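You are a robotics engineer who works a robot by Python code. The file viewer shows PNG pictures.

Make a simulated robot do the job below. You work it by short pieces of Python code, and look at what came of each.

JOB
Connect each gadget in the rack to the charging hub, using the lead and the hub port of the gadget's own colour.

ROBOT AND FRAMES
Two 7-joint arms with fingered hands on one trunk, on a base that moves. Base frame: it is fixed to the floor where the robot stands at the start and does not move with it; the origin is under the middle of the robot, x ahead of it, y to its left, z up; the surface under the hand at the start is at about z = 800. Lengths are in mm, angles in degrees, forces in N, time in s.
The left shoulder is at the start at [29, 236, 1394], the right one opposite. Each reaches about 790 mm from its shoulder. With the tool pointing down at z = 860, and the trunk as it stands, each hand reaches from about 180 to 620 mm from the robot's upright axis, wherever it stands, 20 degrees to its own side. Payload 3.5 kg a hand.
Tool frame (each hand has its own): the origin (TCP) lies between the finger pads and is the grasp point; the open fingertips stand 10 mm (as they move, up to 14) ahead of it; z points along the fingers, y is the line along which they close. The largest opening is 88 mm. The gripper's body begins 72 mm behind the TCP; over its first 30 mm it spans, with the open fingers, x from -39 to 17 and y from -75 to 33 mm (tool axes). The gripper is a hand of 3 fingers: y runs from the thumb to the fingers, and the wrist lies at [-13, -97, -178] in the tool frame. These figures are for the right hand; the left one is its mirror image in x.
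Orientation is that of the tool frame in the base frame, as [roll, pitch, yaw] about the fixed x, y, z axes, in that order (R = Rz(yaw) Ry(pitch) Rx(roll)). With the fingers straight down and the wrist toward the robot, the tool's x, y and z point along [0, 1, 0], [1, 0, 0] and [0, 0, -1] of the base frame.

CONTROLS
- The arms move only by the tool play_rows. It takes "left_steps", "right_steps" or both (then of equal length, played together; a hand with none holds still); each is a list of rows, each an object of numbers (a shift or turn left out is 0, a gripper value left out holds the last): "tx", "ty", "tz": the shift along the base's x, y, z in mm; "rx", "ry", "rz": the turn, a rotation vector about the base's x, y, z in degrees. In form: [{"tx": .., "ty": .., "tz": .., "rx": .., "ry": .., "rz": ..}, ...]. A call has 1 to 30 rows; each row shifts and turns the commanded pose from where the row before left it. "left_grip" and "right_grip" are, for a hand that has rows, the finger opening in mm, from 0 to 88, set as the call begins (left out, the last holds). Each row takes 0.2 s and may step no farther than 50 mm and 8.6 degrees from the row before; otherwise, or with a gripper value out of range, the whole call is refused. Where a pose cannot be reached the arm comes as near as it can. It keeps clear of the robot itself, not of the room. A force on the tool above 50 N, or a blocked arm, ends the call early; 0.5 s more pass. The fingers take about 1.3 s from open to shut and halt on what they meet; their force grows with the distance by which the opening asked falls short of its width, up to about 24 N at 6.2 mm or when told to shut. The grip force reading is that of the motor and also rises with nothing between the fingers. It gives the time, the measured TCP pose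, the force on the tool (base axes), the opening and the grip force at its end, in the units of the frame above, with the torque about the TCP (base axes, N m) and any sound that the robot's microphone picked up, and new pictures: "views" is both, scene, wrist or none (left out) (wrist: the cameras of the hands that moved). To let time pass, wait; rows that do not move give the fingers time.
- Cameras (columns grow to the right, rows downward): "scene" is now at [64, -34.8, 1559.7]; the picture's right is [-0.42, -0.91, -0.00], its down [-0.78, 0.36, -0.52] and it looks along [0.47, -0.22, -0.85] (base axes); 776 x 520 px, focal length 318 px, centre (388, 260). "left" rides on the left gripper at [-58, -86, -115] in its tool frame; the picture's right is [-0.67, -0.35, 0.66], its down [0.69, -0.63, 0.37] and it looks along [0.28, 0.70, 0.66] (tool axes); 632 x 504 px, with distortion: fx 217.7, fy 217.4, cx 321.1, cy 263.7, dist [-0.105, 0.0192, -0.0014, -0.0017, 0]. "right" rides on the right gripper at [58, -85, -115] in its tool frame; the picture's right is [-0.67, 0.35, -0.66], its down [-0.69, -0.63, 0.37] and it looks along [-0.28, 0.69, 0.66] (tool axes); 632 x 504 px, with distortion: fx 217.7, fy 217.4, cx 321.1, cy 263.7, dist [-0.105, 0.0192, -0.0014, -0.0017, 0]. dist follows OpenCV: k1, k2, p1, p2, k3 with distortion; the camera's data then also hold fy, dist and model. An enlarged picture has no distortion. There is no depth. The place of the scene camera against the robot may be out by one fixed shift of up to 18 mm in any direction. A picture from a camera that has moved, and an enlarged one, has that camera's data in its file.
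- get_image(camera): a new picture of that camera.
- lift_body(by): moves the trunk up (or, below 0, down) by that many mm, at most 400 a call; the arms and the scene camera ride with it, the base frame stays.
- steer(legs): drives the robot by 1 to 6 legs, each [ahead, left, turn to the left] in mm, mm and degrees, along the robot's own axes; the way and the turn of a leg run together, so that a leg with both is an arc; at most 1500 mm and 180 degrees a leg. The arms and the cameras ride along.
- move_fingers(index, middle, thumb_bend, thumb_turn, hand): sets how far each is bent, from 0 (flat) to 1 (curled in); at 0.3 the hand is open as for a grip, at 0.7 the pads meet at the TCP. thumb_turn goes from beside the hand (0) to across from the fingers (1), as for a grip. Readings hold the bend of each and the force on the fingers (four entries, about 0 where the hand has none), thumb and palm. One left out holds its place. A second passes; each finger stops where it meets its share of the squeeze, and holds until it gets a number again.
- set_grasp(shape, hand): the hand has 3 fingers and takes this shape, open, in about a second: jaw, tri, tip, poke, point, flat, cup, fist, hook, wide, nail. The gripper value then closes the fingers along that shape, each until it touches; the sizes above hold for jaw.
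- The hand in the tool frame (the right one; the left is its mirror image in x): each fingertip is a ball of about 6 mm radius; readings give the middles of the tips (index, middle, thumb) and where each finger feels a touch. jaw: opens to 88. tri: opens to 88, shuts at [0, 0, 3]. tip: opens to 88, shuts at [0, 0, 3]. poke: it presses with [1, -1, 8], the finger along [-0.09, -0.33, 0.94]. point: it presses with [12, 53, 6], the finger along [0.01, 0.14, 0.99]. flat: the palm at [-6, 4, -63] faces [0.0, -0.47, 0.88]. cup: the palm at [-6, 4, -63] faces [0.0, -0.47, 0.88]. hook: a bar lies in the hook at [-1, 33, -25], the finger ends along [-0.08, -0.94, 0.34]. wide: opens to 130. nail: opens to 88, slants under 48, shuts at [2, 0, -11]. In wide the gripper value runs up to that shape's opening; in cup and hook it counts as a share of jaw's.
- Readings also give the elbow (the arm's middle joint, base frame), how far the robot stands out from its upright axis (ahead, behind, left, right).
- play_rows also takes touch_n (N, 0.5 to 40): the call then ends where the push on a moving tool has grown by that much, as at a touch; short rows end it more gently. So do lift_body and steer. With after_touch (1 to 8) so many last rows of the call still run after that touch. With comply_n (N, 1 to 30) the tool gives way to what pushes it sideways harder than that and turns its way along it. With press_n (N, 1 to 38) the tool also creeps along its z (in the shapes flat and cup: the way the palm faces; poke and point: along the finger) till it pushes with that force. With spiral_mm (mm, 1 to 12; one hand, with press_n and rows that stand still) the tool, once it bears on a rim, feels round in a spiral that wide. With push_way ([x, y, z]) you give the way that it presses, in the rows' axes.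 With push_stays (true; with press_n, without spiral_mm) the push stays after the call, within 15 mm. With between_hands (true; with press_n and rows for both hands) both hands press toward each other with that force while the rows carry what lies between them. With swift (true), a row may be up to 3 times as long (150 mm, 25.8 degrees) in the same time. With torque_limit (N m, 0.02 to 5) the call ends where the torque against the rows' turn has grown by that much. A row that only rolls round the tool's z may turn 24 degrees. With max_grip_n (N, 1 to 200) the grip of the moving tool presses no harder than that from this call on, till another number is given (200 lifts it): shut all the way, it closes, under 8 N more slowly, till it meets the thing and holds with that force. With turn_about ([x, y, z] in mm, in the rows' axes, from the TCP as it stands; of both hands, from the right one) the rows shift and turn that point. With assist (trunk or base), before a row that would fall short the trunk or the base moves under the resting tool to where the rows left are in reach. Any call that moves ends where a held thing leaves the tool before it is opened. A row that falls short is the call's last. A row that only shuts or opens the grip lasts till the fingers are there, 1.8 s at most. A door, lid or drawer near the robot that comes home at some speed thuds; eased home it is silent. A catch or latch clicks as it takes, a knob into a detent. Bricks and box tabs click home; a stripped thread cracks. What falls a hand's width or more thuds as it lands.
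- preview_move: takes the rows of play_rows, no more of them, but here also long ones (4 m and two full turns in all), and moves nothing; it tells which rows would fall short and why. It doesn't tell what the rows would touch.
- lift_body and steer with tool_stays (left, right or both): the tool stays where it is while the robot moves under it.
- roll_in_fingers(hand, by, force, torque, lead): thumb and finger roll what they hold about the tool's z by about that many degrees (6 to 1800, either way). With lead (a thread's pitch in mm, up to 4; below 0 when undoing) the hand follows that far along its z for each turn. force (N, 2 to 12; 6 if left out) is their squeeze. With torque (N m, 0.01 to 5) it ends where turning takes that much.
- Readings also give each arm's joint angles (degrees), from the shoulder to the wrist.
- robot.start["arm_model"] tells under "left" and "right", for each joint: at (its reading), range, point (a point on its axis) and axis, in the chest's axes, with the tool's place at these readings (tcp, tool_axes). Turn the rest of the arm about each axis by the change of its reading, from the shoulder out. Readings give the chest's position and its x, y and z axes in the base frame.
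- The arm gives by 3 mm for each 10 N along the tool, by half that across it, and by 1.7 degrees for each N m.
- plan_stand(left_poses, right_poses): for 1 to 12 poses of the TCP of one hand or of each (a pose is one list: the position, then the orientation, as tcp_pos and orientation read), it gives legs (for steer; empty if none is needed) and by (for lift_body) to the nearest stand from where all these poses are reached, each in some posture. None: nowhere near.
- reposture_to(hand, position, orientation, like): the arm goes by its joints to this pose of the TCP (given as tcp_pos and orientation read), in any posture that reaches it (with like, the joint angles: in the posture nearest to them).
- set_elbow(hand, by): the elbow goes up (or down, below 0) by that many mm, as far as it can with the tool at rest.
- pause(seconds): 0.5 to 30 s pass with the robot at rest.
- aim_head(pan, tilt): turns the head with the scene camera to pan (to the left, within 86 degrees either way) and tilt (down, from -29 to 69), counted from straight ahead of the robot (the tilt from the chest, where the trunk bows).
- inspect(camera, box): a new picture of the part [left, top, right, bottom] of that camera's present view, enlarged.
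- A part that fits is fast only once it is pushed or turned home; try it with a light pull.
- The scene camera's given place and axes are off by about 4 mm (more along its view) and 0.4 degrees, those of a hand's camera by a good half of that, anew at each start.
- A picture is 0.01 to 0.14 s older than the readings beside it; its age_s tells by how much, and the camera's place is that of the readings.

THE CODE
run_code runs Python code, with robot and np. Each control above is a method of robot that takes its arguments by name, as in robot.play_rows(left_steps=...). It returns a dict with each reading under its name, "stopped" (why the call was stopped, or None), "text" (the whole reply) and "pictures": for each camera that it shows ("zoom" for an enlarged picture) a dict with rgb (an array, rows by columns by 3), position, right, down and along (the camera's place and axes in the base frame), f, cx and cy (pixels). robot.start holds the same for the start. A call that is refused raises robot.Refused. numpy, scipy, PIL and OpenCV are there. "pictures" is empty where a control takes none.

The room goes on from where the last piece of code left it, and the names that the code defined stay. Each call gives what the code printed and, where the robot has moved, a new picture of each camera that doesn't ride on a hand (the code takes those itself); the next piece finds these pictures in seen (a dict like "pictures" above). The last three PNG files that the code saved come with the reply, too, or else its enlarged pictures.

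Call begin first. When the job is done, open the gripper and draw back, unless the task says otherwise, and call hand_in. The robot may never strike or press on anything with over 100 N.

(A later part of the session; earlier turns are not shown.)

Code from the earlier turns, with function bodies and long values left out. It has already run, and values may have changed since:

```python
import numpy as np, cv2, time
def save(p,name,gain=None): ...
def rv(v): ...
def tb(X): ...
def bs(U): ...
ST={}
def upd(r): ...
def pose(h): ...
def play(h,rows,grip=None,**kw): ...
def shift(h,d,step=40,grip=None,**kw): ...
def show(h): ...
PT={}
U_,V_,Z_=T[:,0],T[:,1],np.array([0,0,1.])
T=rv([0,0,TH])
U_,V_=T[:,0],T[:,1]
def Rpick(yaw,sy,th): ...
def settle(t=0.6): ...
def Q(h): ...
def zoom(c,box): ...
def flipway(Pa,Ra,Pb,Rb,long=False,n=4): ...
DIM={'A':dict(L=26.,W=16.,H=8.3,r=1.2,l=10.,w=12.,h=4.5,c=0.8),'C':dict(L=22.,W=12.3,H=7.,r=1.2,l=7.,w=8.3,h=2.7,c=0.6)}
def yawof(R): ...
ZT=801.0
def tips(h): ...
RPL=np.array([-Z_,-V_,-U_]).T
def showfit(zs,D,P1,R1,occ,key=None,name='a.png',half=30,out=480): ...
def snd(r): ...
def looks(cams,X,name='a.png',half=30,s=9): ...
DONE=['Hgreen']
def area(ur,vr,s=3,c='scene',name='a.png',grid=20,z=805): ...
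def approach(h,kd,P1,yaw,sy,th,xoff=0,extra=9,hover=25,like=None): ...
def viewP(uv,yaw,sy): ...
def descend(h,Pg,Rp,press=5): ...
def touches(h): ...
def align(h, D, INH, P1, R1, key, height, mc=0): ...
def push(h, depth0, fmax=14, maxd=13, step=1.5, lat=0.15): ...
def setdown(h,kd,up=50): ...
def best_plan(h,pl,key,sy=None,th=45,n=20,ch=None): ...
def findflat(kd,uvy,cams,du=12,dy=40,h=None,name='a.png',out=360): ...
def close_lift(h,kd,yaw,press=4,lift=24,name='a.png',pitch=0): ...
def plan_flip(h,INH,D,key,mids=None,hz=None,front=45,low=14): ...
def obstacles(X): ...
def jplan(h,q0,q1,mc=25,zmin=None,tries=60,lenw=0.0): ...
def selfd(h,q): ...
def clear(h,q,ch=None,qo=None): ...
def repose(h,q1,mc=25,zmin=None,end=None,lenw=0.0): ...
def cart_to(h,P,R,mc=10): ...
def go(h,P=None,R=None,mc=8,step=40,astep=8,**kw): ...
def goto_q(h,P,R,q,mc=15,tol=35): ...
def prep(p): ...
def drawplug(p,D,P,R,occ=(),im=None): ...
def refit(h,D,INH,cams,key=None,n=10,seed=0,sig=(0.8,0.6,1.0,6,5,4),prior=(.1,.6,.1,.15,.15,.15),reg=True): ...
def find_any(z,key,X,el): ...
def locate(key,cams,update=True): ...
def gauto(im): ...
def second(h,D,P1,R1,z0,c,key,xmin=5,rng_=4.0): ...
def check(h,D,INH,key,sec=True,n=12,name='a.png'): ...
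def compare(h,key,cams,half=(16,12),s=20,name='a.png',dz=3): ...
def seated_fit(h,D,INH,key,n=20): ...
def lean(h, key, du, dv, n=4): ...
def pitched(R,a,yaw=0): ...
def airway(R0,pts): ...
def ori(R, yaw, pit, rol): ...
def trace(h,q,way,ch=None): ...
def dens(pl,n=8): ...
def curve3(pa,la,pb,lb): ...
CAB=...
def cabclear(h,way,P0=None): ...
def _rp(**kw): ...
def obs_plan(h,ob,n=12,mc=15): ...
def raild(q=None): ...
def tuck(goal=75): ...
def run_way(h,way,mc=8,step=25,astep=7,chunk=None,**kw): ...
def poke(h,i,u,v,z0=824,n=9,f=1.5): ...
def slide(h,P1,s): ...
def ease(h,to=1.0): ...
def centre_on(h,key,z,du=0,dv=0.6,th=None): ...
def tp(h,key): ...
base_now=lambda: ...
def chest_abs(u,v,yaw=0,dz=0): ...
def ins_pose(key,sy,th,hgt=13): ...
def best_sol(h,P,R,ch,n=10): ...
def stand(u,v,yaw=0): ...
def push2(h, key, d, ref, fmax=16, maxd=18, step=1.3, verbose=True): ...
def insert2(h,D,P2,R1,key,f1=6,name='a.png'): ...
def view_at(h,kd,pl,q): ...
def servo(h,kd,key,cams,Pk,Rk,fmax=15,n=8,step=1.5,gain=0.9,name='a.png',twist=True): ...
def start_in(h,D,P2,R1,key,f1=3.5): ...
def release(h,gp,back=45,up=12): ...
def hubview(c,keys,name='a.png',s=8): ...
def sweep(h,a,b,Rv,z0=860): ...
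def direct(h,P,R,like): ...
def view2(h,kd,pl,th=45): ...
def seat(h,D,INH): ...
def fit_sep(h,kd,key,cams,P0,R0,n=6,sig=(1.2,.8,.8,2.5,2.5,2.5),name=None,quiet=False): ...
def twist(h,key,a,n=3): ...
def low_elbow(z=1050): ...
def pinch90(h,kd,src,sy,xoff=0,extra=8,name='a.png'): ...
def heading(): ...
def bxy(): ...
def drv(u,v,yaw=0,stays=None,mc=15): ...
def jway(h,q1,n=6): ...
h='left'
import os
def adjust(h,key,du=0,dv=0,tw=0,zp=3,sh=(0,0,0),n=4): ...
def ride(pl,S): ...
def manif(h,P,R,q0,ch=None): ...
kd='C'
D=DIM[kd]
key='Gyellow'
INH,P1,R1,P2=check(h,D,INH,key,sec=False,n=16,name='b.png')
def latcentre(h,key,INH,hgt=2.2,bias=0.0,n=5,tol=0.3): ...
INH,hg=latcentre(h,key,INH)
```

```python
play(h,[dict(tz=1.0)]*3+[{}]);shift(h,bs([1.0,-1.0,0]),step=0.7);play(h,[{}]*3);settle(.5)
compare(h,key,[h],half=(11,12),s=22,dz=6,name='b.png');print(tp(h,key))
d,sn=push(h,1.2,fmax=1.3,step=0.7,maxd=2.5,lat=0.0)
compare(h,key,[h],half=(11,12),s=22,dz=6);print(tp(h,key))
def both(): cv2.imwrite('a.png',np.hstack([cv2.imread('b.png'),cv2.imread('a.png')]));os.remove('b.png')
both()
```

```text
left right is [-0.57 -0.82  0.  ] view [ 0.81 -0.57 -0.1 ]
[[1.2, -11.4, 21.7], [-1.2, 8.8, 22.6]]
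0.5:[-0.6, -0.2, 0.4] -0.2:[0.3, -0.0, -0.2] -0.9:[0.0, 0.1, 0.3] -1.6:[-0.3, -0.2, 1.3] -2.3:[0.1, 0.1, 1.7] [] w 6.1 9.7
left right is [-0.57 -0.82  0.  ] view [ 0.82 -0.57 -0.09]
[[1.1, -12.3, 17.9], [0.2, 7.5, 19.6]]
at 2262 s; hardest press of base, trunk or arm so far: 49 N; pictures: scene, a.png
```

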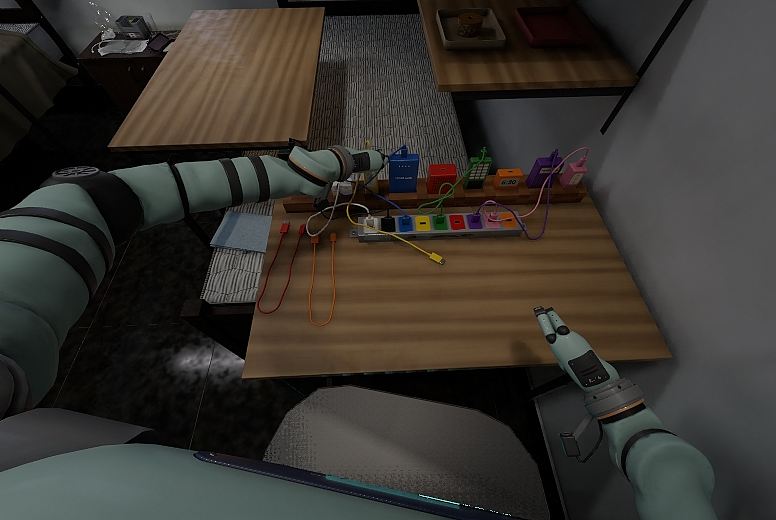

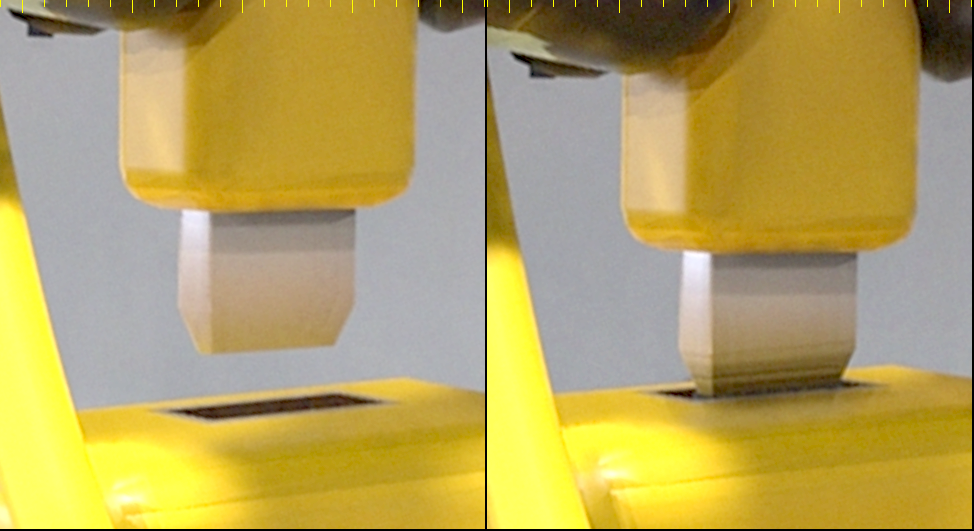

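```python
d,sn=push(h,0,fmax=2.6,step=0.6,maxd=1.7,lat=0.0)
compare(h,key,[h],half=(14,18),s=22,dz=9);print(tp(h,key))
```

```text
-0.6:[-0.3, -0.3, 2.1] -1.2:[-0.6, -0.1, 1.1] -1.8:[0.2, -0.2, 2.2] [] w 5.2 15.9
left right is [-0.57 -0.82  0.  ] view [ 0.82 -0.57 -0.05]
[[-1.8, -13.3, 16.4], [-1.6, 7.3, 18.8]]
at 2266 s; hardest press of base, trunk or arm so far: 49 N; pictures: scene, a.png
```

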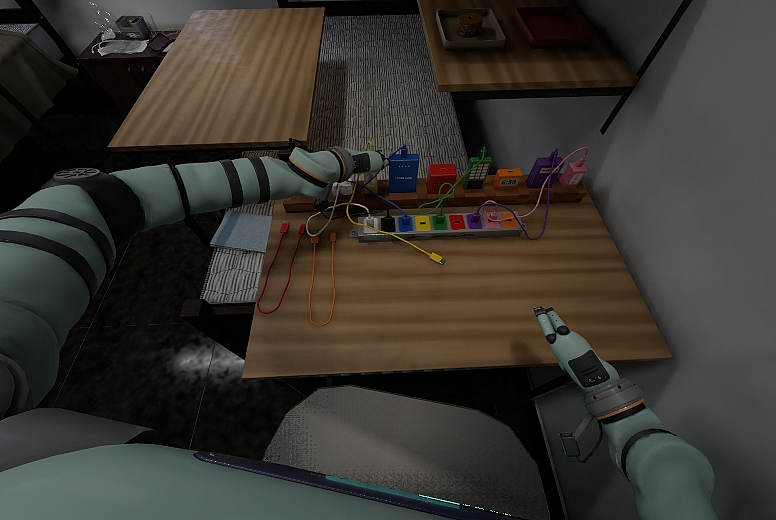

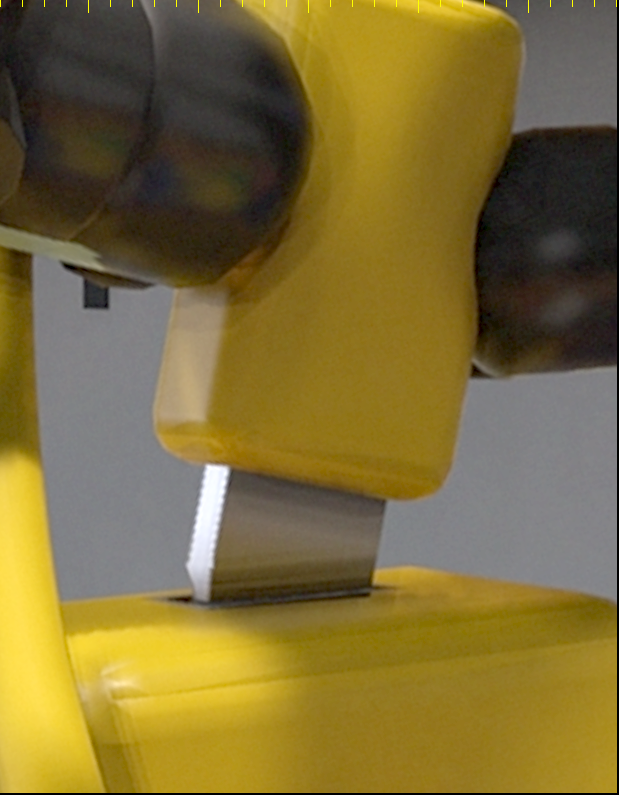

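```python
adjust(h,key,0,6.0,0,zp=12,sh=(0,0.6,-0.4),n=5)
compare(h,key,[h],half=(14,18),s=22,dz=9);print(ST[h+'_finger forces'])
```

```text
F [0.39 0.61 1.94] [] [[0.3, -9.7, 17.5], [-1.5, 9.3, 16.8]]
left right is [-0.58 -0.81  0.  ] view [ 0.81 -0.58  0.02]
[20.1, 0.1, 0.0, 0.0, 19.8, 0.0]
at 2268 s; hardest press of base, trunk or arm so far: 49 N; pictures: scene, a.png
```

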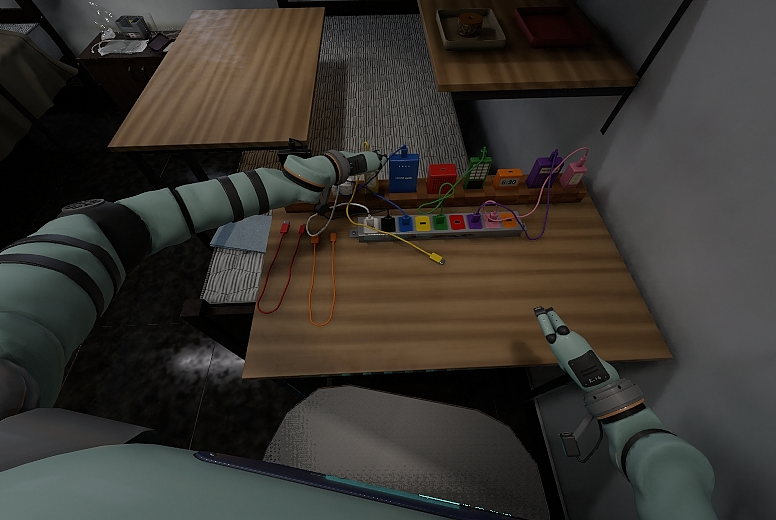

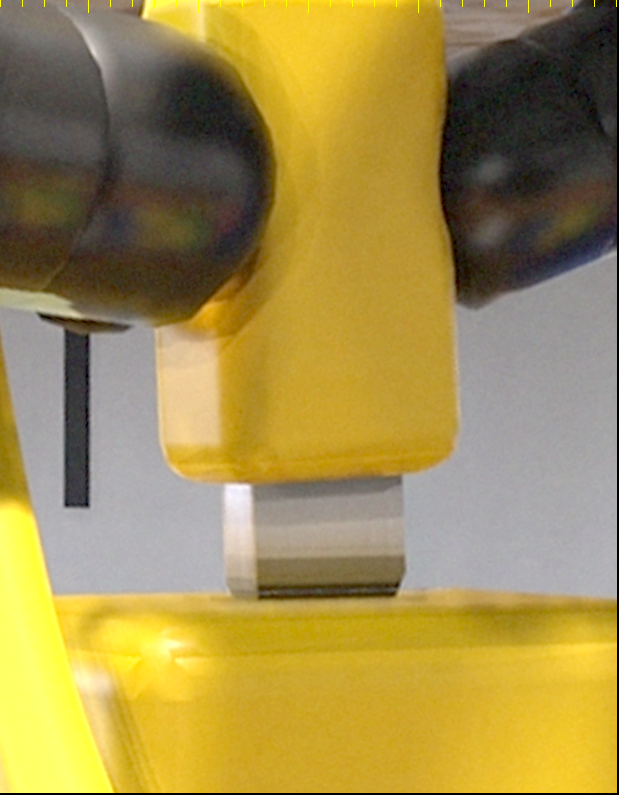

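```python
Pk=PT[key]+[0,0,D['L']/2+D['l']-1.3]
Pk,Rk,sn=servo(h,kd,key,[h],Pk,RPL,fmax=7,n=4,step=1.2,gain=0.55,twist=False,name='b.png');print(sn)
compare(h,key,[h],half=(14,18),s=22,dz=9)
```

```text
in port: scores [0.91] seen [-2.3] lean u -0.6 v 3.2 twist -0.9 depth -1.6
    F [0.4 0.6 4. ] tips [[0.6, -10.7, 16.2], [-0.6, 8.8, 17.4]] []
in port: scores [0.95] seen [-0.6] lean u -0.2 v 0.9 twist -0.9 depth -1.4
    F [1.1 0.4 5.5] tips [[0.5, -10.6, 16.0], [-0.7, 8.9, 17.2]] []
in port: scores [0.95] seen [0.1] lean u -0.8 v 0.4 twist -1.2 depth -1.4
    F [0.3 0.6 5.6] tips [[0.6, -11.9, 17.2], [-0.4, 7.9, 18.6]] []
in port: scores [0.96] seen [0.3] lean u -0.3 v -0.1 twist -2.3 depth -2.8
    F [0.6 1.  6.9] tips [[-1.4, -11.8, 16.0], [-0.6, 8.1, 16.4]] []
in port: scores [0.98] seen [0.8] lean u -0.9 v -0.3 twist -0.6 depth -3.6
False
left right is [-0.57 -0.82  0.  ] view [ 0.82 -0.57  0.02]
at 2272 s; hardest press of base, trunk or arm so far: 49 N; pictures: scene, b.png, a.png
```

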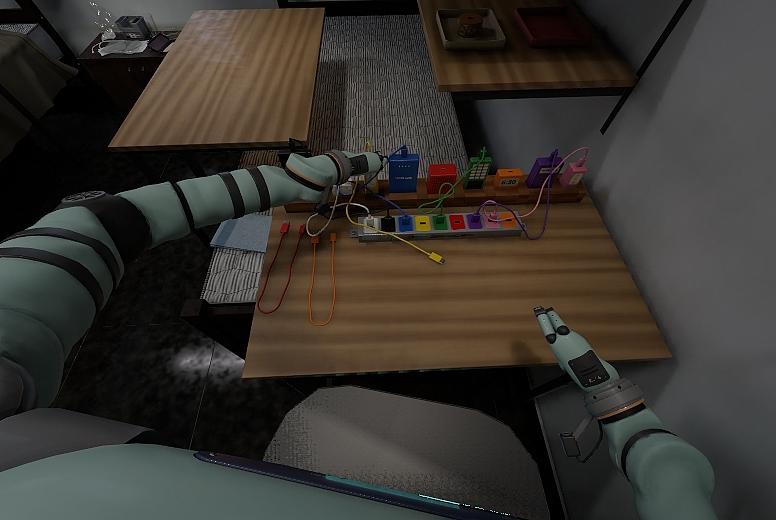

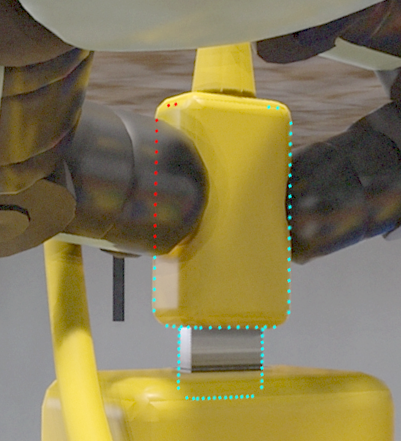

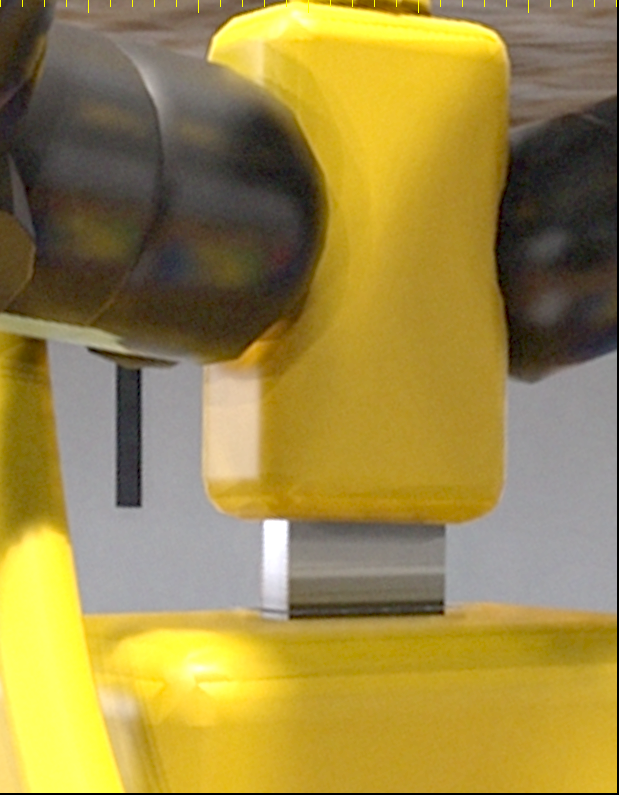

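```python
Pk,Rk,sn=servo(h,kd,key,[h],Pk,Rk,fmax=12.5,n=7,step=1.2,gain=0.55,twist=False,name='b.png');print(sn)
compare(h,key,[h],half=(14,18),s=22,dz=9)
```

```text
in port: scores [0.98] seen [0.6] lean u -0.9 v -0.2 twist 0.8 depth -3.6
    F [0.8 0.4 8.2] tips [[-1.3, -11.1, 14.3], [-0.5, 8.9, 14.8]] []
in port: scores [0.99] seen [1.1] lean u -1.1 v -0.6 twist 1.7 depth -2.8
    F [1.  0.6 9.8] tips [[-1.1, -11.2, 14.0], [-0.3, 8.7, 14.5]] []
in port: scores [0.99] seen [1.1] lean u -1.0 v -0.7 twist 0.8 depth -2.9
    F [ 0.5  0.5 11.2] tips [[-0.8, -10.6, 14.0], [1.0, 8.2, 15.9]] []
in port: scores [0.97] seen [2.0] lean u -1.9 v -1.2 twist 3.8 depth -4.0
    F [ 0.4  0.5 11.8] tips [[0.5, -10.3, 13.0], [2.2, 8.6, 14.7]] []
in port: scores [0.97] seen [1.7] lean u -1.0 v -1.4 twist 1.7 depth -3.5
    F [-0.1  0.6 11.1] tips [[-0.8, -9.5, 11.8], [1.0, 9.4, 13.5]] []
in port: scores [0.91] seen [2.1] lean u -2.3 v -1.0 twist 3.5 depth -4.5
    F [ 0.   1.5 10.3] tips [[-1.1, -10.4, 9.7], [0.6, 8.4, 11.3]] ['heard: snap']
in port: scores [0.83] seen [1.1] lean u -2.4 v 0.4 twist 1.3 depth -4.5
True
left right is [-0.57 -0.82  0.  ] view [ 0.82 -0.57  0.02]
at 2279 s; hardest press of base, trunk or arm so far: 49 N; pictures: scene, b.png, a.png
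```

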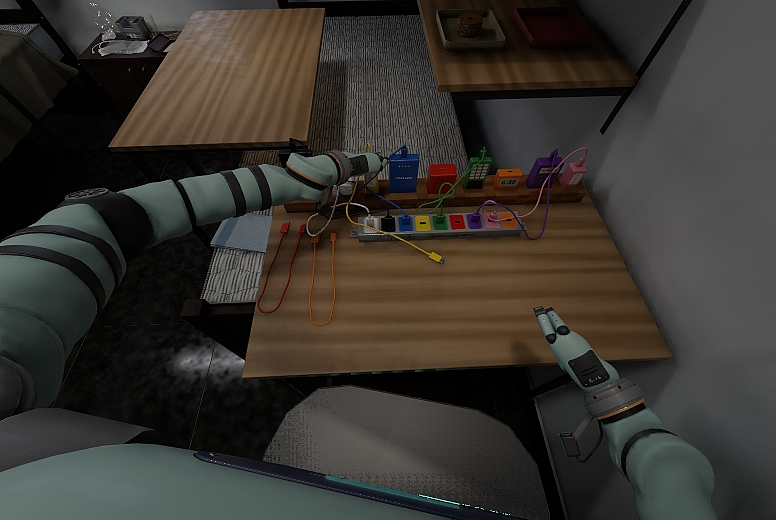

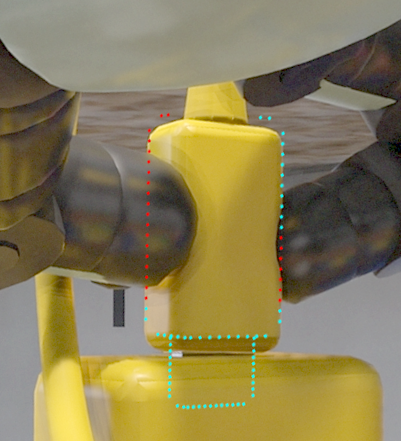

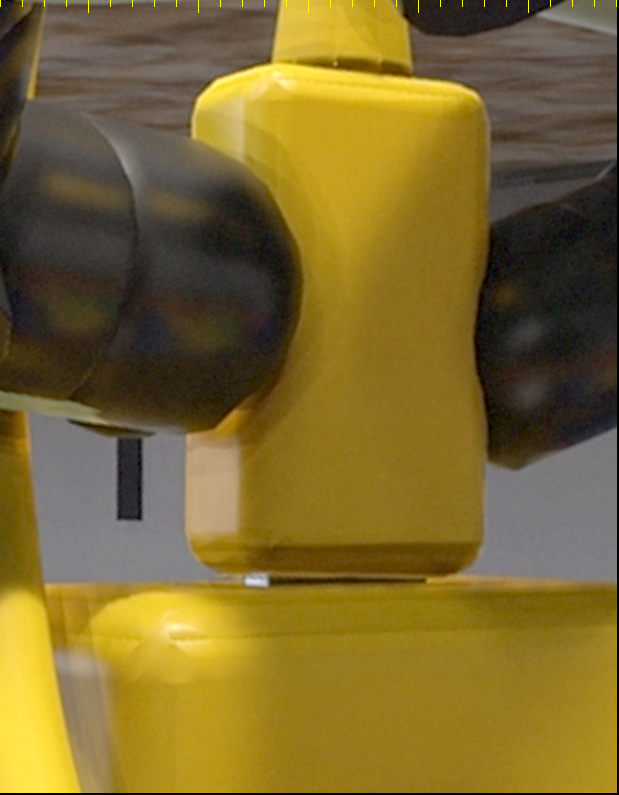

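```python
d,sn=push(h,0,fmax=11.5,step=0.7,maxd=2,lat=0.15)
ease(h,4.5);play(h,[{}]*3,grip=18,max_grip_n=200);print(tb(ST[h+'_mean force']),ST[h+'_finger forces']);DONE.append(key)
Ph,Rh=pose(h);shift(h,[0,0,3],step=2);r=shift(h,-Rh[:,2]*45+[0,0,18],step=8,touch_n=3);settle(.5);print(snd(r))
hubview(h,[key,'Gblue','Gwhite'],s=11)
r=shift(h,bs([-40,0,45]),step=10,touch_n=2);settle(.5);save(zoom(h,[200,130,560,470]),'b.png');show(h)
```

```text
-0.7:[0.8, 1.2, 12.1] [] w 5.6 20.3
eased 4.25
[0.36 0.23 0.75] [0.0, 0.1, 0.0, 0.0, 0.0, 0.1]
[]
left tb [ 694.22   90.88 1010.7 ] z [ 0.85 -0.09 -0.52] y [-0.01 -0.99  0.16] F [1.1, -1.0, 1.2] w 18.9 ff [0.0, 0.0, 0.0, 0.0, 0.1, 0.0] q [ 58.  60. -71. 108.   5. -32.  30.] elb [ 443.  460. 1175.]
at 2293 s; hardest press of base, trunk or arm so far: 49 N; pictures: scene, a.png, b.png
```

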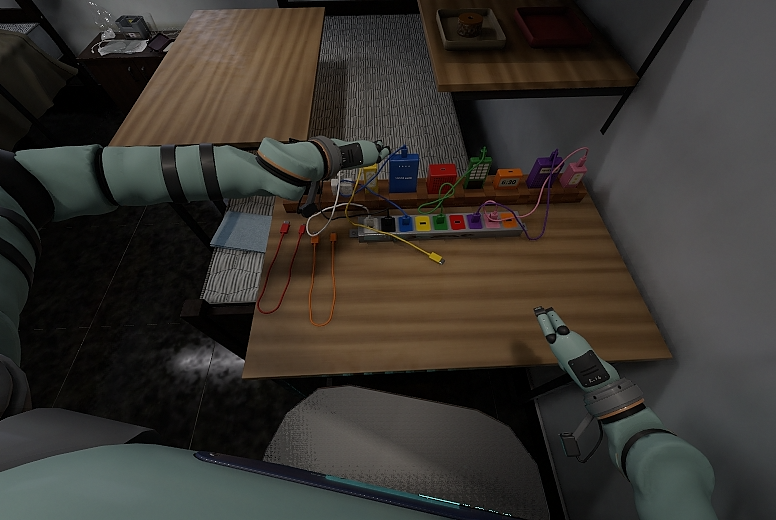

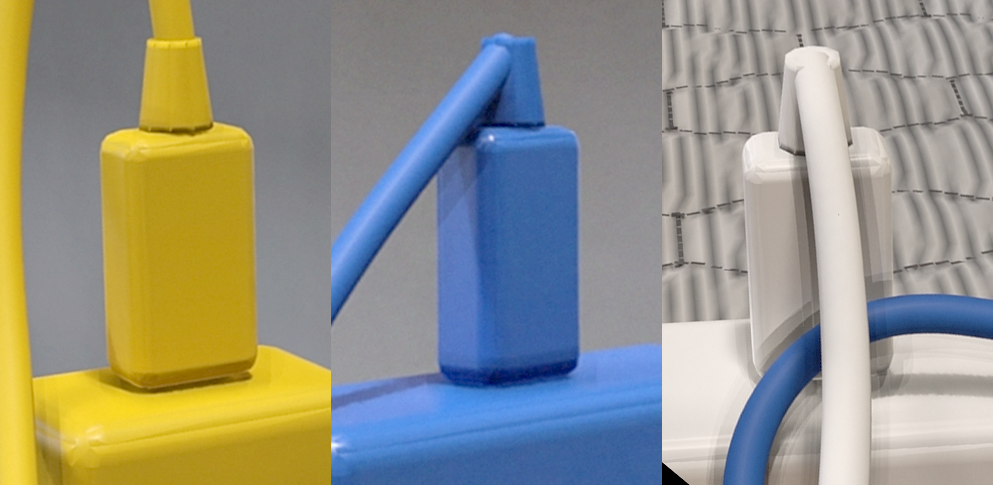

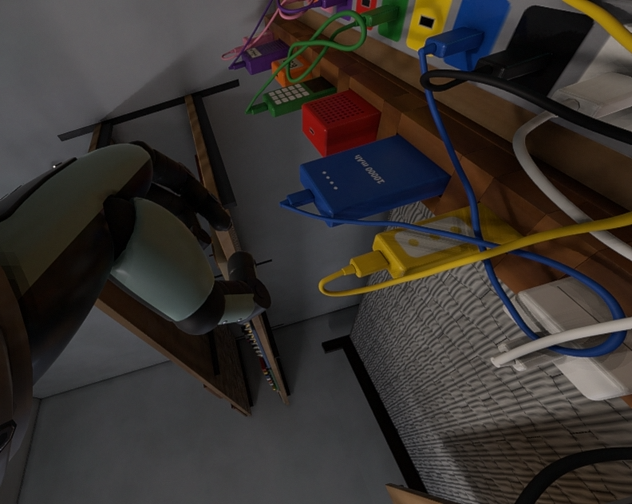

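```python
shift(h,bs([-110,0,20]),step=20);settle(.5)
area((500,720),(-120,160),3.6,'scene','a.png')
for S in [None,(95,80,-25),(90,70,-35),(90,40,-45)]:
    print(S);o=best_plan('left',(560,-65,-125),'Hyellow',ch=chest_abs(*S) if S else None,th=50,n=12)
```

```text
None
False [ 70.  34. -97.  82.  46.  -9.  92.] [  77.   26. -112.   79.   -1.  -41.   69.] ((9.893975852930634, 'knuckle-hub'), (24.290682841367868, 'thumb-plugHblue'), 34)
False [ 57.  33. -76.  82.  70. -23.  59.] [ 64.  29. -91.  79.   3. -38.  41.] ((10.034447008972865, 'knuckle-hub'), (24.290302566192665, 'thumb-plugHblue'), 40)
(95, 80, -25)
False [ 52.  49. -78.  94.  44. -19.  88.] [ 64.  43. -98.  91.  -0. -48.  59.] ((9.876832266779925, 'knuckle-hub'), (24.2869972220292, 'thumb-plugHblue'), 30)
False [ 40.  44. -59.  93.  59. -30.  66.] [ 50.  43. -78.  91.   3. -45.  37.] ((9.887614085752094, 'knuckle-hub'), (24.28676965523541, 'thumb-plugHblue'), 30)
(90, 70, -35)
False [ 26.  55. -48. 103.  53. -30.  72.] [ 37.  55. -68. 101.   1. -49.  39.] ((9.875553395019473, 'knuckle-hub'), (24.2852549503868, 'thumb-plugHblue'), 21)
False [ 44.  63. -74. 103.  24. -19. 110.] [  62.   57. -103.  101.   -3.  -56.   71.] ((9.868904376966139, 'knuckle-hub'), (24.2847936167256, 'thumb-plugHblue'), 21)
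(90, 40, -45)
False [ -7.  32.  -1. 111.  68. -58.  43.] [ -1.  47. -23. 110.   7. -43.   3.] ((9.869015467653021, 'knuckle-hub'), (24.283658180293067, 'thumb-plugHblue'), 13)
False [ -3.  53. -19. 111.  60. -37.  58.] [  7.  59. -38. 110.  -1. -46.  26.] ((9.871281565849365, 'knuckle-hub'), (24.284575608136414, 'thumb-plugHblue'), 12)
at 2296 s; hardest press of base, trunk or arm so far: 49 N; pictures: scene, a.png
```

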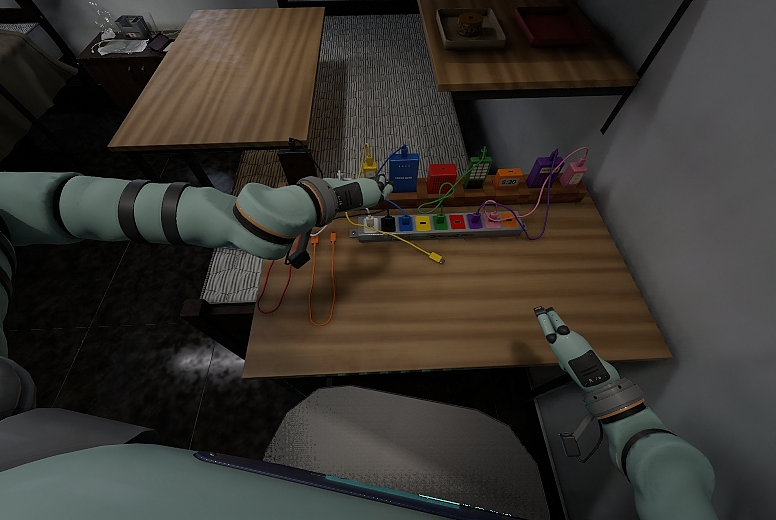

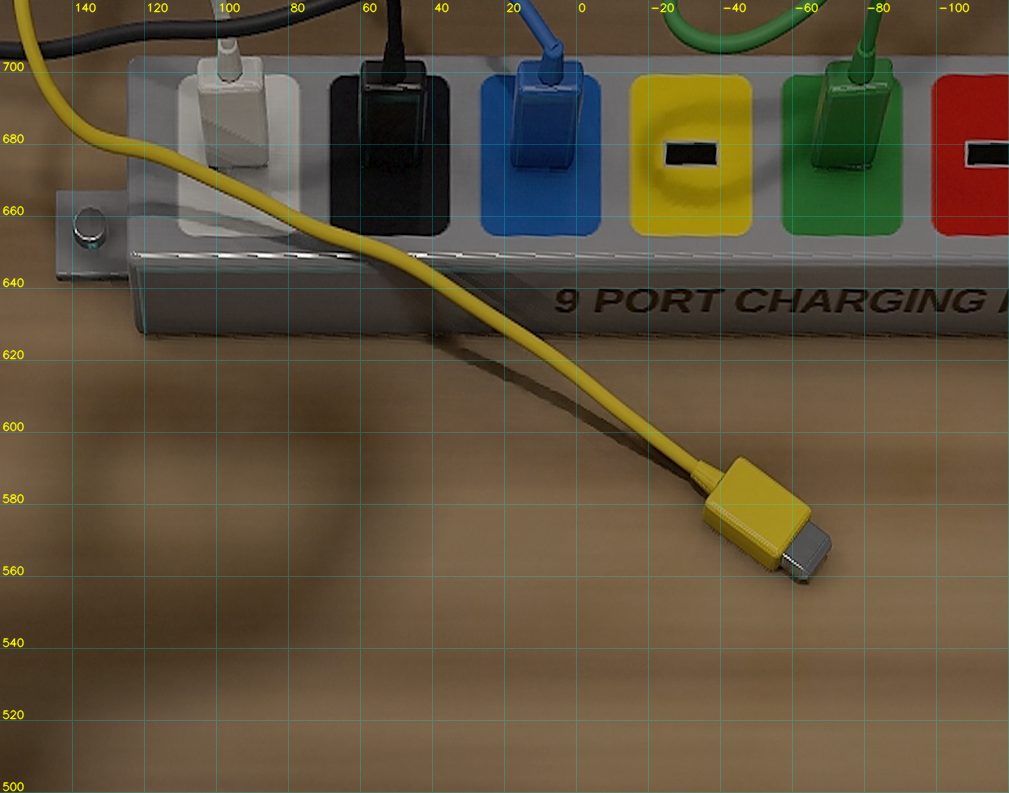

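```python
kd='A';D=DIM[kd];key='Hyellow';src=(576,-50,-127)
CAB['yellow']=np.array([[762,89,945],[762,95,970],[760,112,965],[740,118,920],[690,135,860],[650,125,845],[635,70,835],[590,-25,806.]])
Ph,Rh=pose(h);Rv=Rpick(src[2],1,90)
way=flipway(Ph,Rh,bs([560,-40,930]),Rv,False,4)+[(bs([580,-45,850]),Rv)]
trace(h,Q(h),way);print(cabclear(h,way))
play(h,[{}]*2,grip=24)
run_way(h,way,step=25,astep=7,chunk=5);settle(.5);show(h)
P1,R1=findflat(kd,src,[h],du=6,dy=15,h=h,name='b.png')
```

```text
[ 579.   56. 1006.] True (54, 'cam-forearm') 14 [ 54.  52. -68. 127.  24. -71.  46.]
[572.  24. 981.] True (55, 'cam-forearm') 20 [ 53.  41. -64. 120.  37. -82.  57.]
[566.  -8. 955.] True (57, 'cam-forearm') 29 [ 53.  32. -60. 110.  47. -88.  68.]
[560. -40. 930.] True (61, 'cam-forearm') 39 [ 53.  24. -57.  99.  54. -90.  77.]
[580. -45. 850.] True (49, 'knuckle-plugHgreen') 44 [ 50.  21. -61.  85.  44. -73.  69.]
[(147, 'black', 'thumb'), (139, 'black', 'thumb'), (119, 'green', 'knuckle'), (88, 'green', 'knuckle'), (22, 'green', 'knuckle')]
left tb [580.37 -43.67 848.7 ] z [-0.  0. -1.] y [ 0.79 -0.61 -0.  ] F [-0.1, 1.0, 0.3] w 23.7 ff [0.0, 0.0, 0.1, 0.1, 0.0, 0.0] q [ 50.  22. -62.  86.  45. -73.  69.] elb [ 431.  300. 1054.]
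found A [576.42 -50.08] -126.7 [0.98 0.98 0.98]
at 2302 s; hardest press of base, trunk or arm so far: 49 N; pictures: scene, b.png
```

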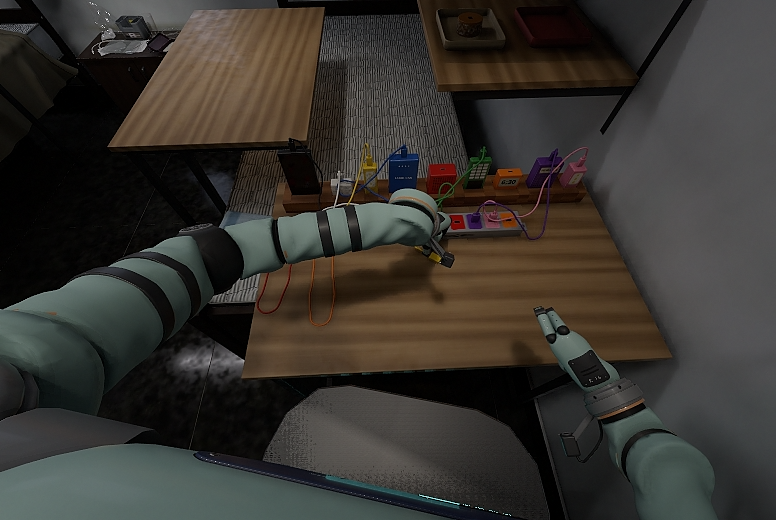

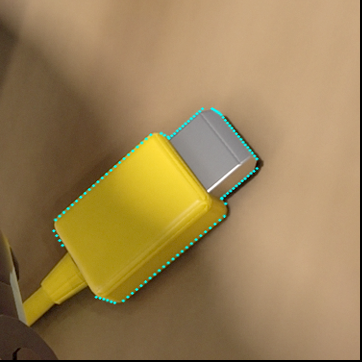

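```python
Pg,Rp=approach(h,kd,P1,yawof(R1),1,90,xoff=0,extra=8);descend(h,Pg,Rp,press=5)
assert (tips(h)@T)[[0,2],2].max()<810.3
INH=close_lift(h,kd,yawof(R1),press=6,lift=14,name='b.png')
Ph,Rh=pose(h);go(h,np.r_[bs([532,-22,0])[:2],Ph[2]],rv([0,0,-5])@Rh,step=8,astep=3,touch_n=3)
setdown(h,kd,up=45);settle(.8)
P1,R1=findflat(kd,(532,-22,-132),[h],du=10,dy=30,h=h,name='a.png')
```

```text
STOP stopped in row 9 (left hand): the force on the tool changed by as much as was asked; the commanded pose now lies on the row's line, as far along as the tool got
tips [592.51 -60.84 807.39 562.58 -38.9  807.09] F [-0.02 -0.64  3.23] [3.4, 0.0, 0.0, 0.0, 0.6, 0.1]
closed [587.14 -56.96 805.91 567.09 -41.52 807.37] 14.9 [12.5, 0.0, 0.0, 0.1, 10.2, 0.0]
fit [0.99 0.98 0.93] [1.0] moved [ 0.84  1.48 -1.61] [ 0.4 -2.9 -3.1] tips [[0.6, 12.5, 0.6], [0.9, -13.4, 0.6]] reg []
 w 11.6 19.8
STOP stopped in row 7 (left hand): the force on the tool changed by as much as was asked; the commanded pose now lies on the row's line, as far along as the tool got
found A [535.23 -20.24] -136.0 [0.98 0.98 0.98]
at 2327 s; hardest press of base, trunk or arm so far: 49 N; pictures: scene, b.png, a.png
```

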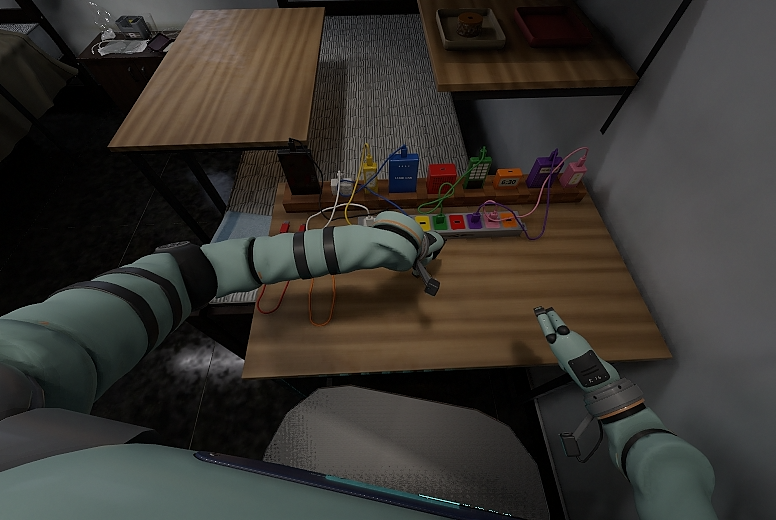

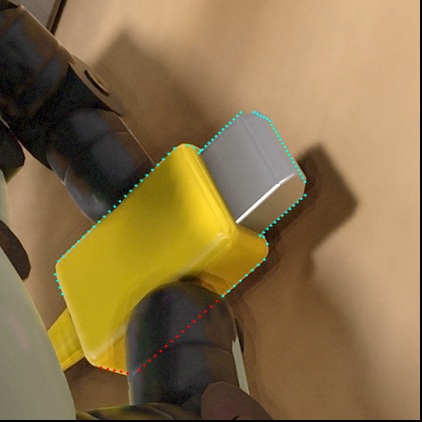

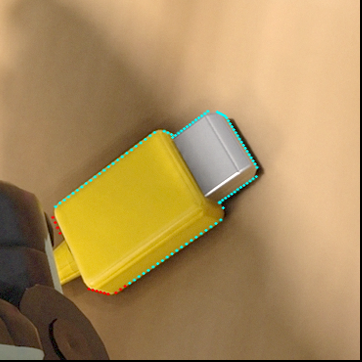

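```python
pl=(535,-20,-136);TH=50
shift(h,[0,0,15],step=10);upd(robot.set_grasp(shape='tip',hand=h));play(h,[{}]*5,grip=25)
Pv=viewP(pl[:2],pl[2],1);Rv=Rpick(pl[2],1,TH)
way=[(Pv+bs([-15,0,10]),Rv),(bs([535,-20,806]),Rv)];trace(h,Q(h),way);print(cabclear(h,way))
run_way(h,way[:1],step=15,astep=6);settle(.5)
P1,R1=findflat(kd,pl,[h],du=5,dy=12,h=h,name='b.png')
Pg,Rp=approach(h,kd,P1,yawof(R1),1,TH,xoff=-1.0,extra=9);descend(h,Pg,Rp,press=6);touches(h)
assert (tips(h)@T)[[0,2],2].max()<810.3
INH=close_lift(h,kd,yawof(R1),press=7);show(h);print('in-hand angle',np.degrees(np.arccos(INH[1][2,0])))
```

```text
[556. -11. 848.] True (38, 'knuckle-plugHblue') 45 [ 43.  33. -57.  78. 101. -41.  15.]
[535. -20. 806.] True (28, 'knuckle-table') 52 [ 39.  29. -58.  74.  99. -38.  10.]
[(11, 'black', 'flange'), (9, 'black', 'wrist7')]
found A [534.08 -19.35] -136.0 [0.91 0.91 0.91]
STOP stopped in row 8 (left hand): the force on the tool changed by as much as was asked; the commanded pose now lies on the row's line, as far along as the tool got
tips [547.87 -30.99 808.37 522.    -5.37 808.81] F [0.39 0.6  4.86] [2.4, 0.0, 0.0, 0.1, 4.0, 0.0]
closed [544.12 -28.35 807.89 527.93  -9.65 809.66] 10.6 [13.7, 0.0, 0.0, 0.0, 15.4, 0.1]
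fit [0.98 0.98 0.98] [0.98] moved [ 0.38  1.37 -0.5 ] [ 0.   0.8 -3.5] tips [[-0.8, 11.2, 2.4], [-0.4, -12.1, 4.2]] reg []
 w 11.5 11.4
left tb [538.84 -16.62 830.9 ] z [-0.47 -0.45 -0.76] y [ 0.7  -0.72 -0.  ] F [-0.5, 0.3, 0.1] w 11.5 ff [11.4, 0.1, 0.1, 0.1, 11.2, 0.0] q [ 39.  31. -55.  79.  96. -41.  16.] elb [ 406.  367. 1034.]
in-hand angle 48.935113023541255
at 2347 s; hardest press of base, trunk or arm so far: 49 N; pictures: scene, b.png, a.png
```

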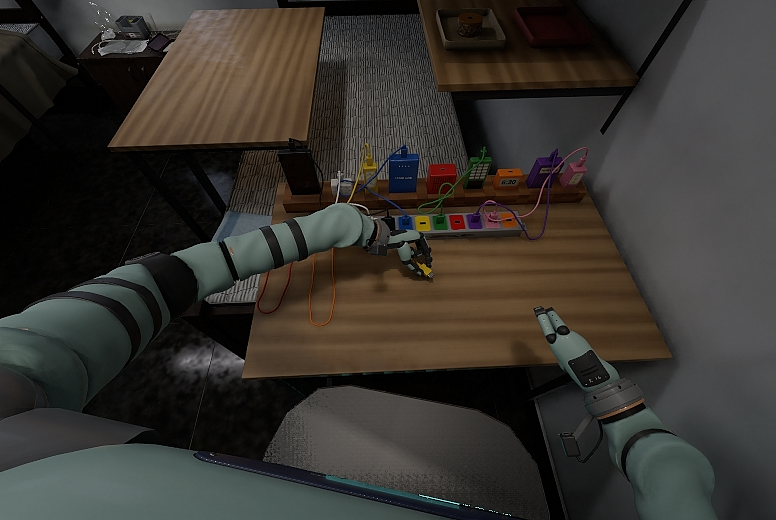

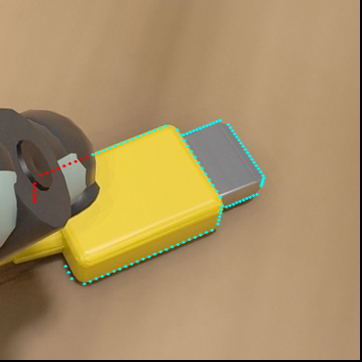

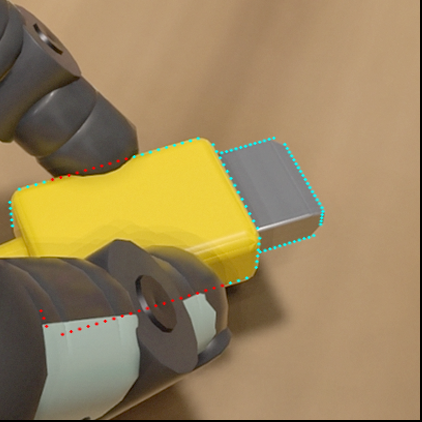

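```python
TH=58
z=tips(h)[[0,2],2].mean();shift(h,[0,0,-(z-ZT-8-6)],step=6);r=play(h,[dict(tz=-1.2)]*8,touch_n=2);play(h,[{}]*4,grip=25);shift(h,[0,0,26],step=6);settle(.6)
P1,R1=findflat(kd,(535,-19,-137),[h],du=6,dy=14,h=h,name='b.png')
Pg,Rp=approach(h,kd,P1,yawof(R1),1,TH,xoff=-1.0,extra=9);descend(h,Pg,Rp,press=6.5);touches(h)
assert (tips(h)@T)[[0,2],2].max()<810.3
INH=close_lift(h,kd,yawof(R1),press=7.5);show(h);print('in-hand angle',np.degrees(np.arccos(INH[1][2,0])))
```

```text
STOP stopped in row 8 (left hand): the force on the tool changed by as much as was asked; the commanded pose now lies on the row's line, as far along as the tool got
found A [536.54 -16.66] -135.4 [0.8 0.8 0.8]
STOP stopped in row 9 (left hand): the force on the tool changed by as much as was asked; the commanded pose now lies on the row's line, as far along as the tool got
tips [551.24 -29.05 807.93 523.6   -2.1  808.41] F [0.87 0.42 4.58] [1.3, 0.0, 0.0, 0.1, 5.0, 0.1]
closed [544.3  -24.68 808.05 527.26  -7.78 809.7 ] 11.0 [16.6, 0.0, 0.0, 0.1, 14.8, 0.1]
fit [0.95 0.95 0.95] [0.95] moved [0.85 0.83 1.15] [-2.9  0.2 -0.1] tips [[-1.0, 11.1, 1.3], [-0.3, -12.5, 1.0]] reg []
 w 9.7 11.0
left tb [538.45 -14.55 830.3 ] z [-0.38 -0.37 -0.85] y [ 0.7  -0.71 -0.  ] F [-0.1, -0.3, -0.3] w 9.7 ff [11.0, 0.1, 0.0, 0.0, 11.0, 0.0] q [ 41.  33. -59.  85.  79. -40.  31.] elb [ 411.  374. 1042.]
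in-hand angle 57.746699723764245
at 2368 s; hardest press of base, trunk or arm so far: 49 N; pictures: scene, b.png, a.png
```

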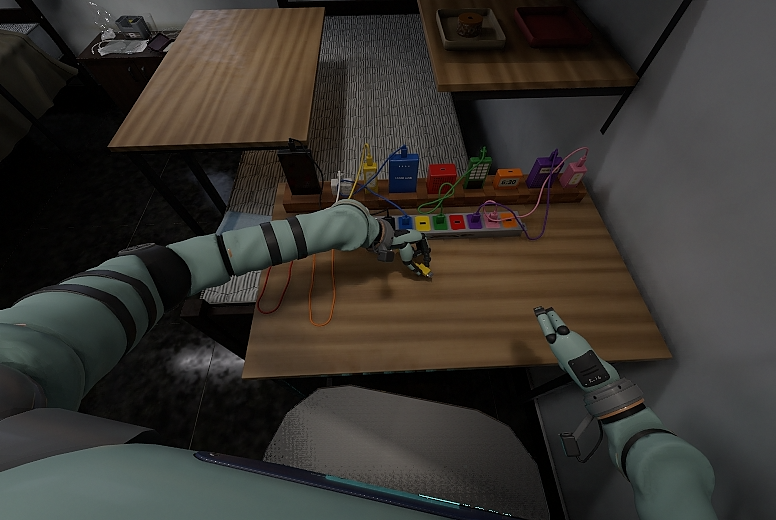

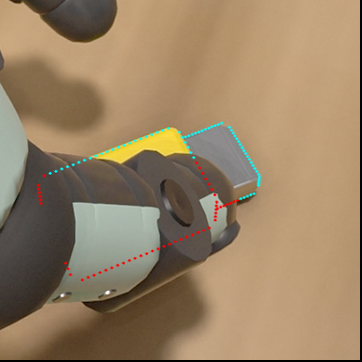

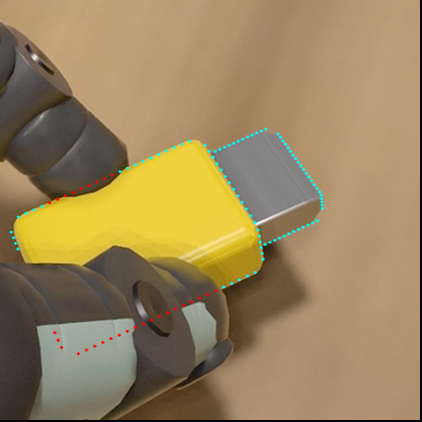

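```python
fp=plan_flip(h,INH,D,key,mids=[[565,-25,885],[575,-25,895]],hz=860,front=55,low=14)
trace(h,Q(h),fp[0][2]);print(cabclear(h,fp[0][2]))
run_way(h,fp[0][2][:-1],step=18,astep=6,chunk=4);play(h,[{}]*2,max_grip_n=19);settle(.6);show(h)
INH,P1,R1,zs,occ=refit(h,D,INH,[h],key,n=16);showfit(zs,D,P1,R1,occ,key,name='a.png',half=35)
save(zoom(h,[200,130,560,470]),'b.png')
```

```text
25 False (array([ 49.,  28., -74.,  80.,  -7., -36.,  23.]), (27.557033180794342, 'thumb-plugHblue'), 40)
24 False (array([ 49.,  28., -74.,  80.,  -7., -36.,  23.]), (27.557015051967724, 'thumb-plugHblue'), 40)
[538. -15. 860.] True (66, 'knuckle-plugHblue') 55 [ 43.  35. -58.  89.  79. -44.  37.]
[545. -17. 866.] True (75, 'knuckle-plugHblue') 48 [ 44.  35. -60.  96.  57. -49.  39.]
[552. -20. 872.] True (98, 'thumb-table') 43 [ 44.  33. -63. 101.  38. -55.  36.]
[558. -22. 879.] True (51, 'cam-forearm') 40 [ 44.  32. -68. 104.  19. -58.  30.]
[565. -25. 885.] True (48, 'cam-forearm') 40 [ 44.  32. -74. 104.  -0. -57.  23.]
[598. -28. 871.] True (57, 'cam-table') 49 [ 46.  31. -75.  95.  -2. -49.  23.]
[653. -28. 871.] True (41, 'thumb-plugHblue') 53 [ 52.  30. -75.  85.  -2. -39.  22.]
[(36, 'black', 'flange'), (44, 'green', 'knuckle'), (62, 'green', 'knuckle'), (82, 'green', 'knuckle'), (98, 'green', 'knuckle'), (70, 'green', 'thumb'), (19, 'green', 'knuckle')]
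left tb [597.05 -27.51 870.5 ] z [ 0.85 -0.04 -0.53] y [-0.06 -1.   -0.01] F [0.0, 0.6, -0.1] w 9.5 ff [8.5, 0.0, 0.0, 0.0, 8.6, 0.0] q [ 46.  31. -74.  96.  -2. -50.  22.] elb [ 425.  353. 1050.]
fit [1. 1. 1.] [1.0] moved [ 0.51  0.64 -1.  ] [ 0.9 -3.2  5.5] tips [[-0.7, 11.6, 1.7], [-1.3, -12.9, 2.8]] reg [array([0.14, 0.3 , 0.  ])]
  tip-port [-54.97  -3.09  13.43] ang [ 1.2 -3.1  5. ]
at 2377 s; hardest press of base, trunk or arm so far: 49 N; pictures: scene, a.png, b.png
```

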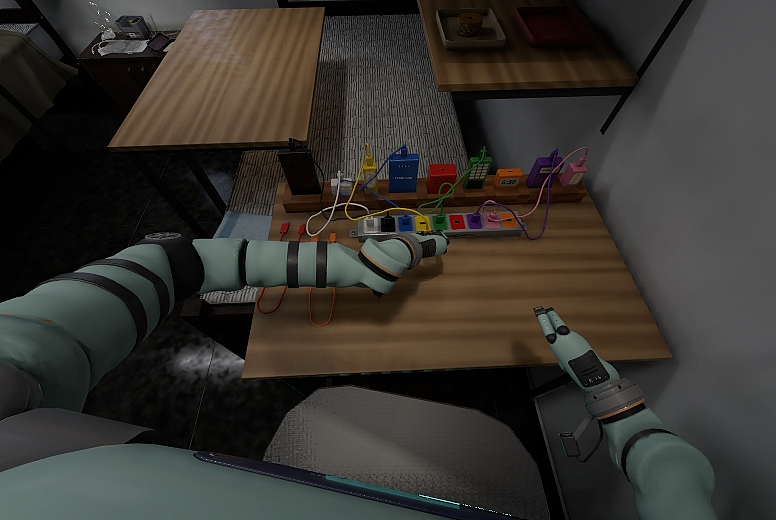

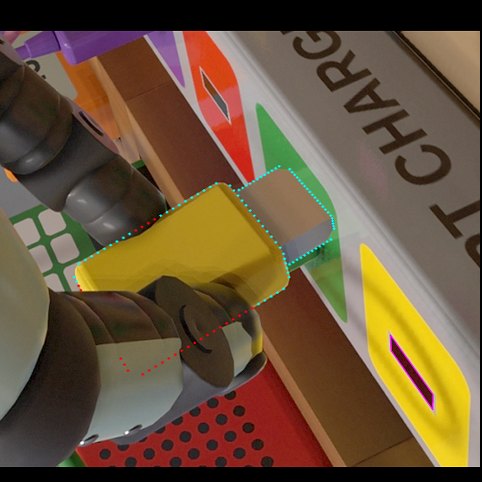

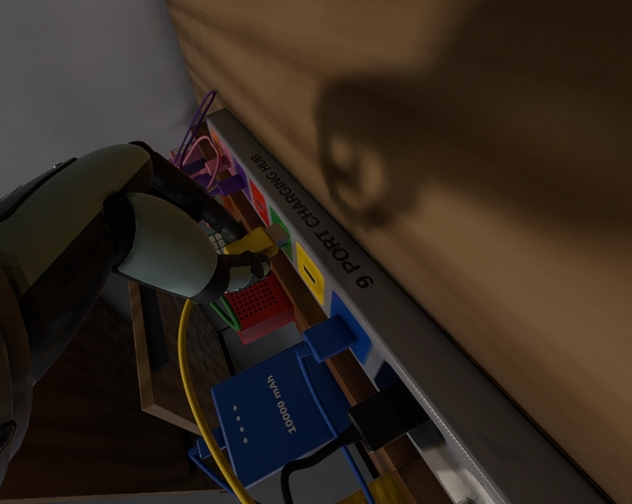

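```python
align(h,D,INH,P1+U_*45,R1,key,12)
shift(h,bs([45,0,0]),step=5,touch_n=2.5);play(h,[{}]*2);settle(.5)
INH,P1,R1,P2=check(h,D,INH,key,sec=False,n=16,name='b.png');looks([h,'scene'],PT[key]+[0,0,20],'a.png',half=50,s=6);show(h)
```

```text
fit [0.99 0.98 0.97] [0.99] moved [-0.78 -0.32 -0.13] [ 0.2  1.2 -3.6] tips [[-1.2, 11.6, 1.0], [-0.7, -13.1, 3.0]] reg [array([-0.46, -0.87,  0.24])]
  tip-port [ 0.52  1.57 12.77] ang [ 0.2  1.  -3.4]
left tb [651.6  -29.35 868.1 ] z [ 0.87  0.02 -0.49] y [-0.03 -1.   -0.09] F [-0.4, -0.7, 0.2] w 9.6 ff [9.0, 0.0, 0.1, 0.0, 9.0, 0.0] q [ 52.  28. -75.  85.   1. -46.  17.] elb [ 441.  329. 1068.]
at 2382 s; hardest press of base, trunk or arm so far: 49 N; pictures: scene, b.png, a.png
```

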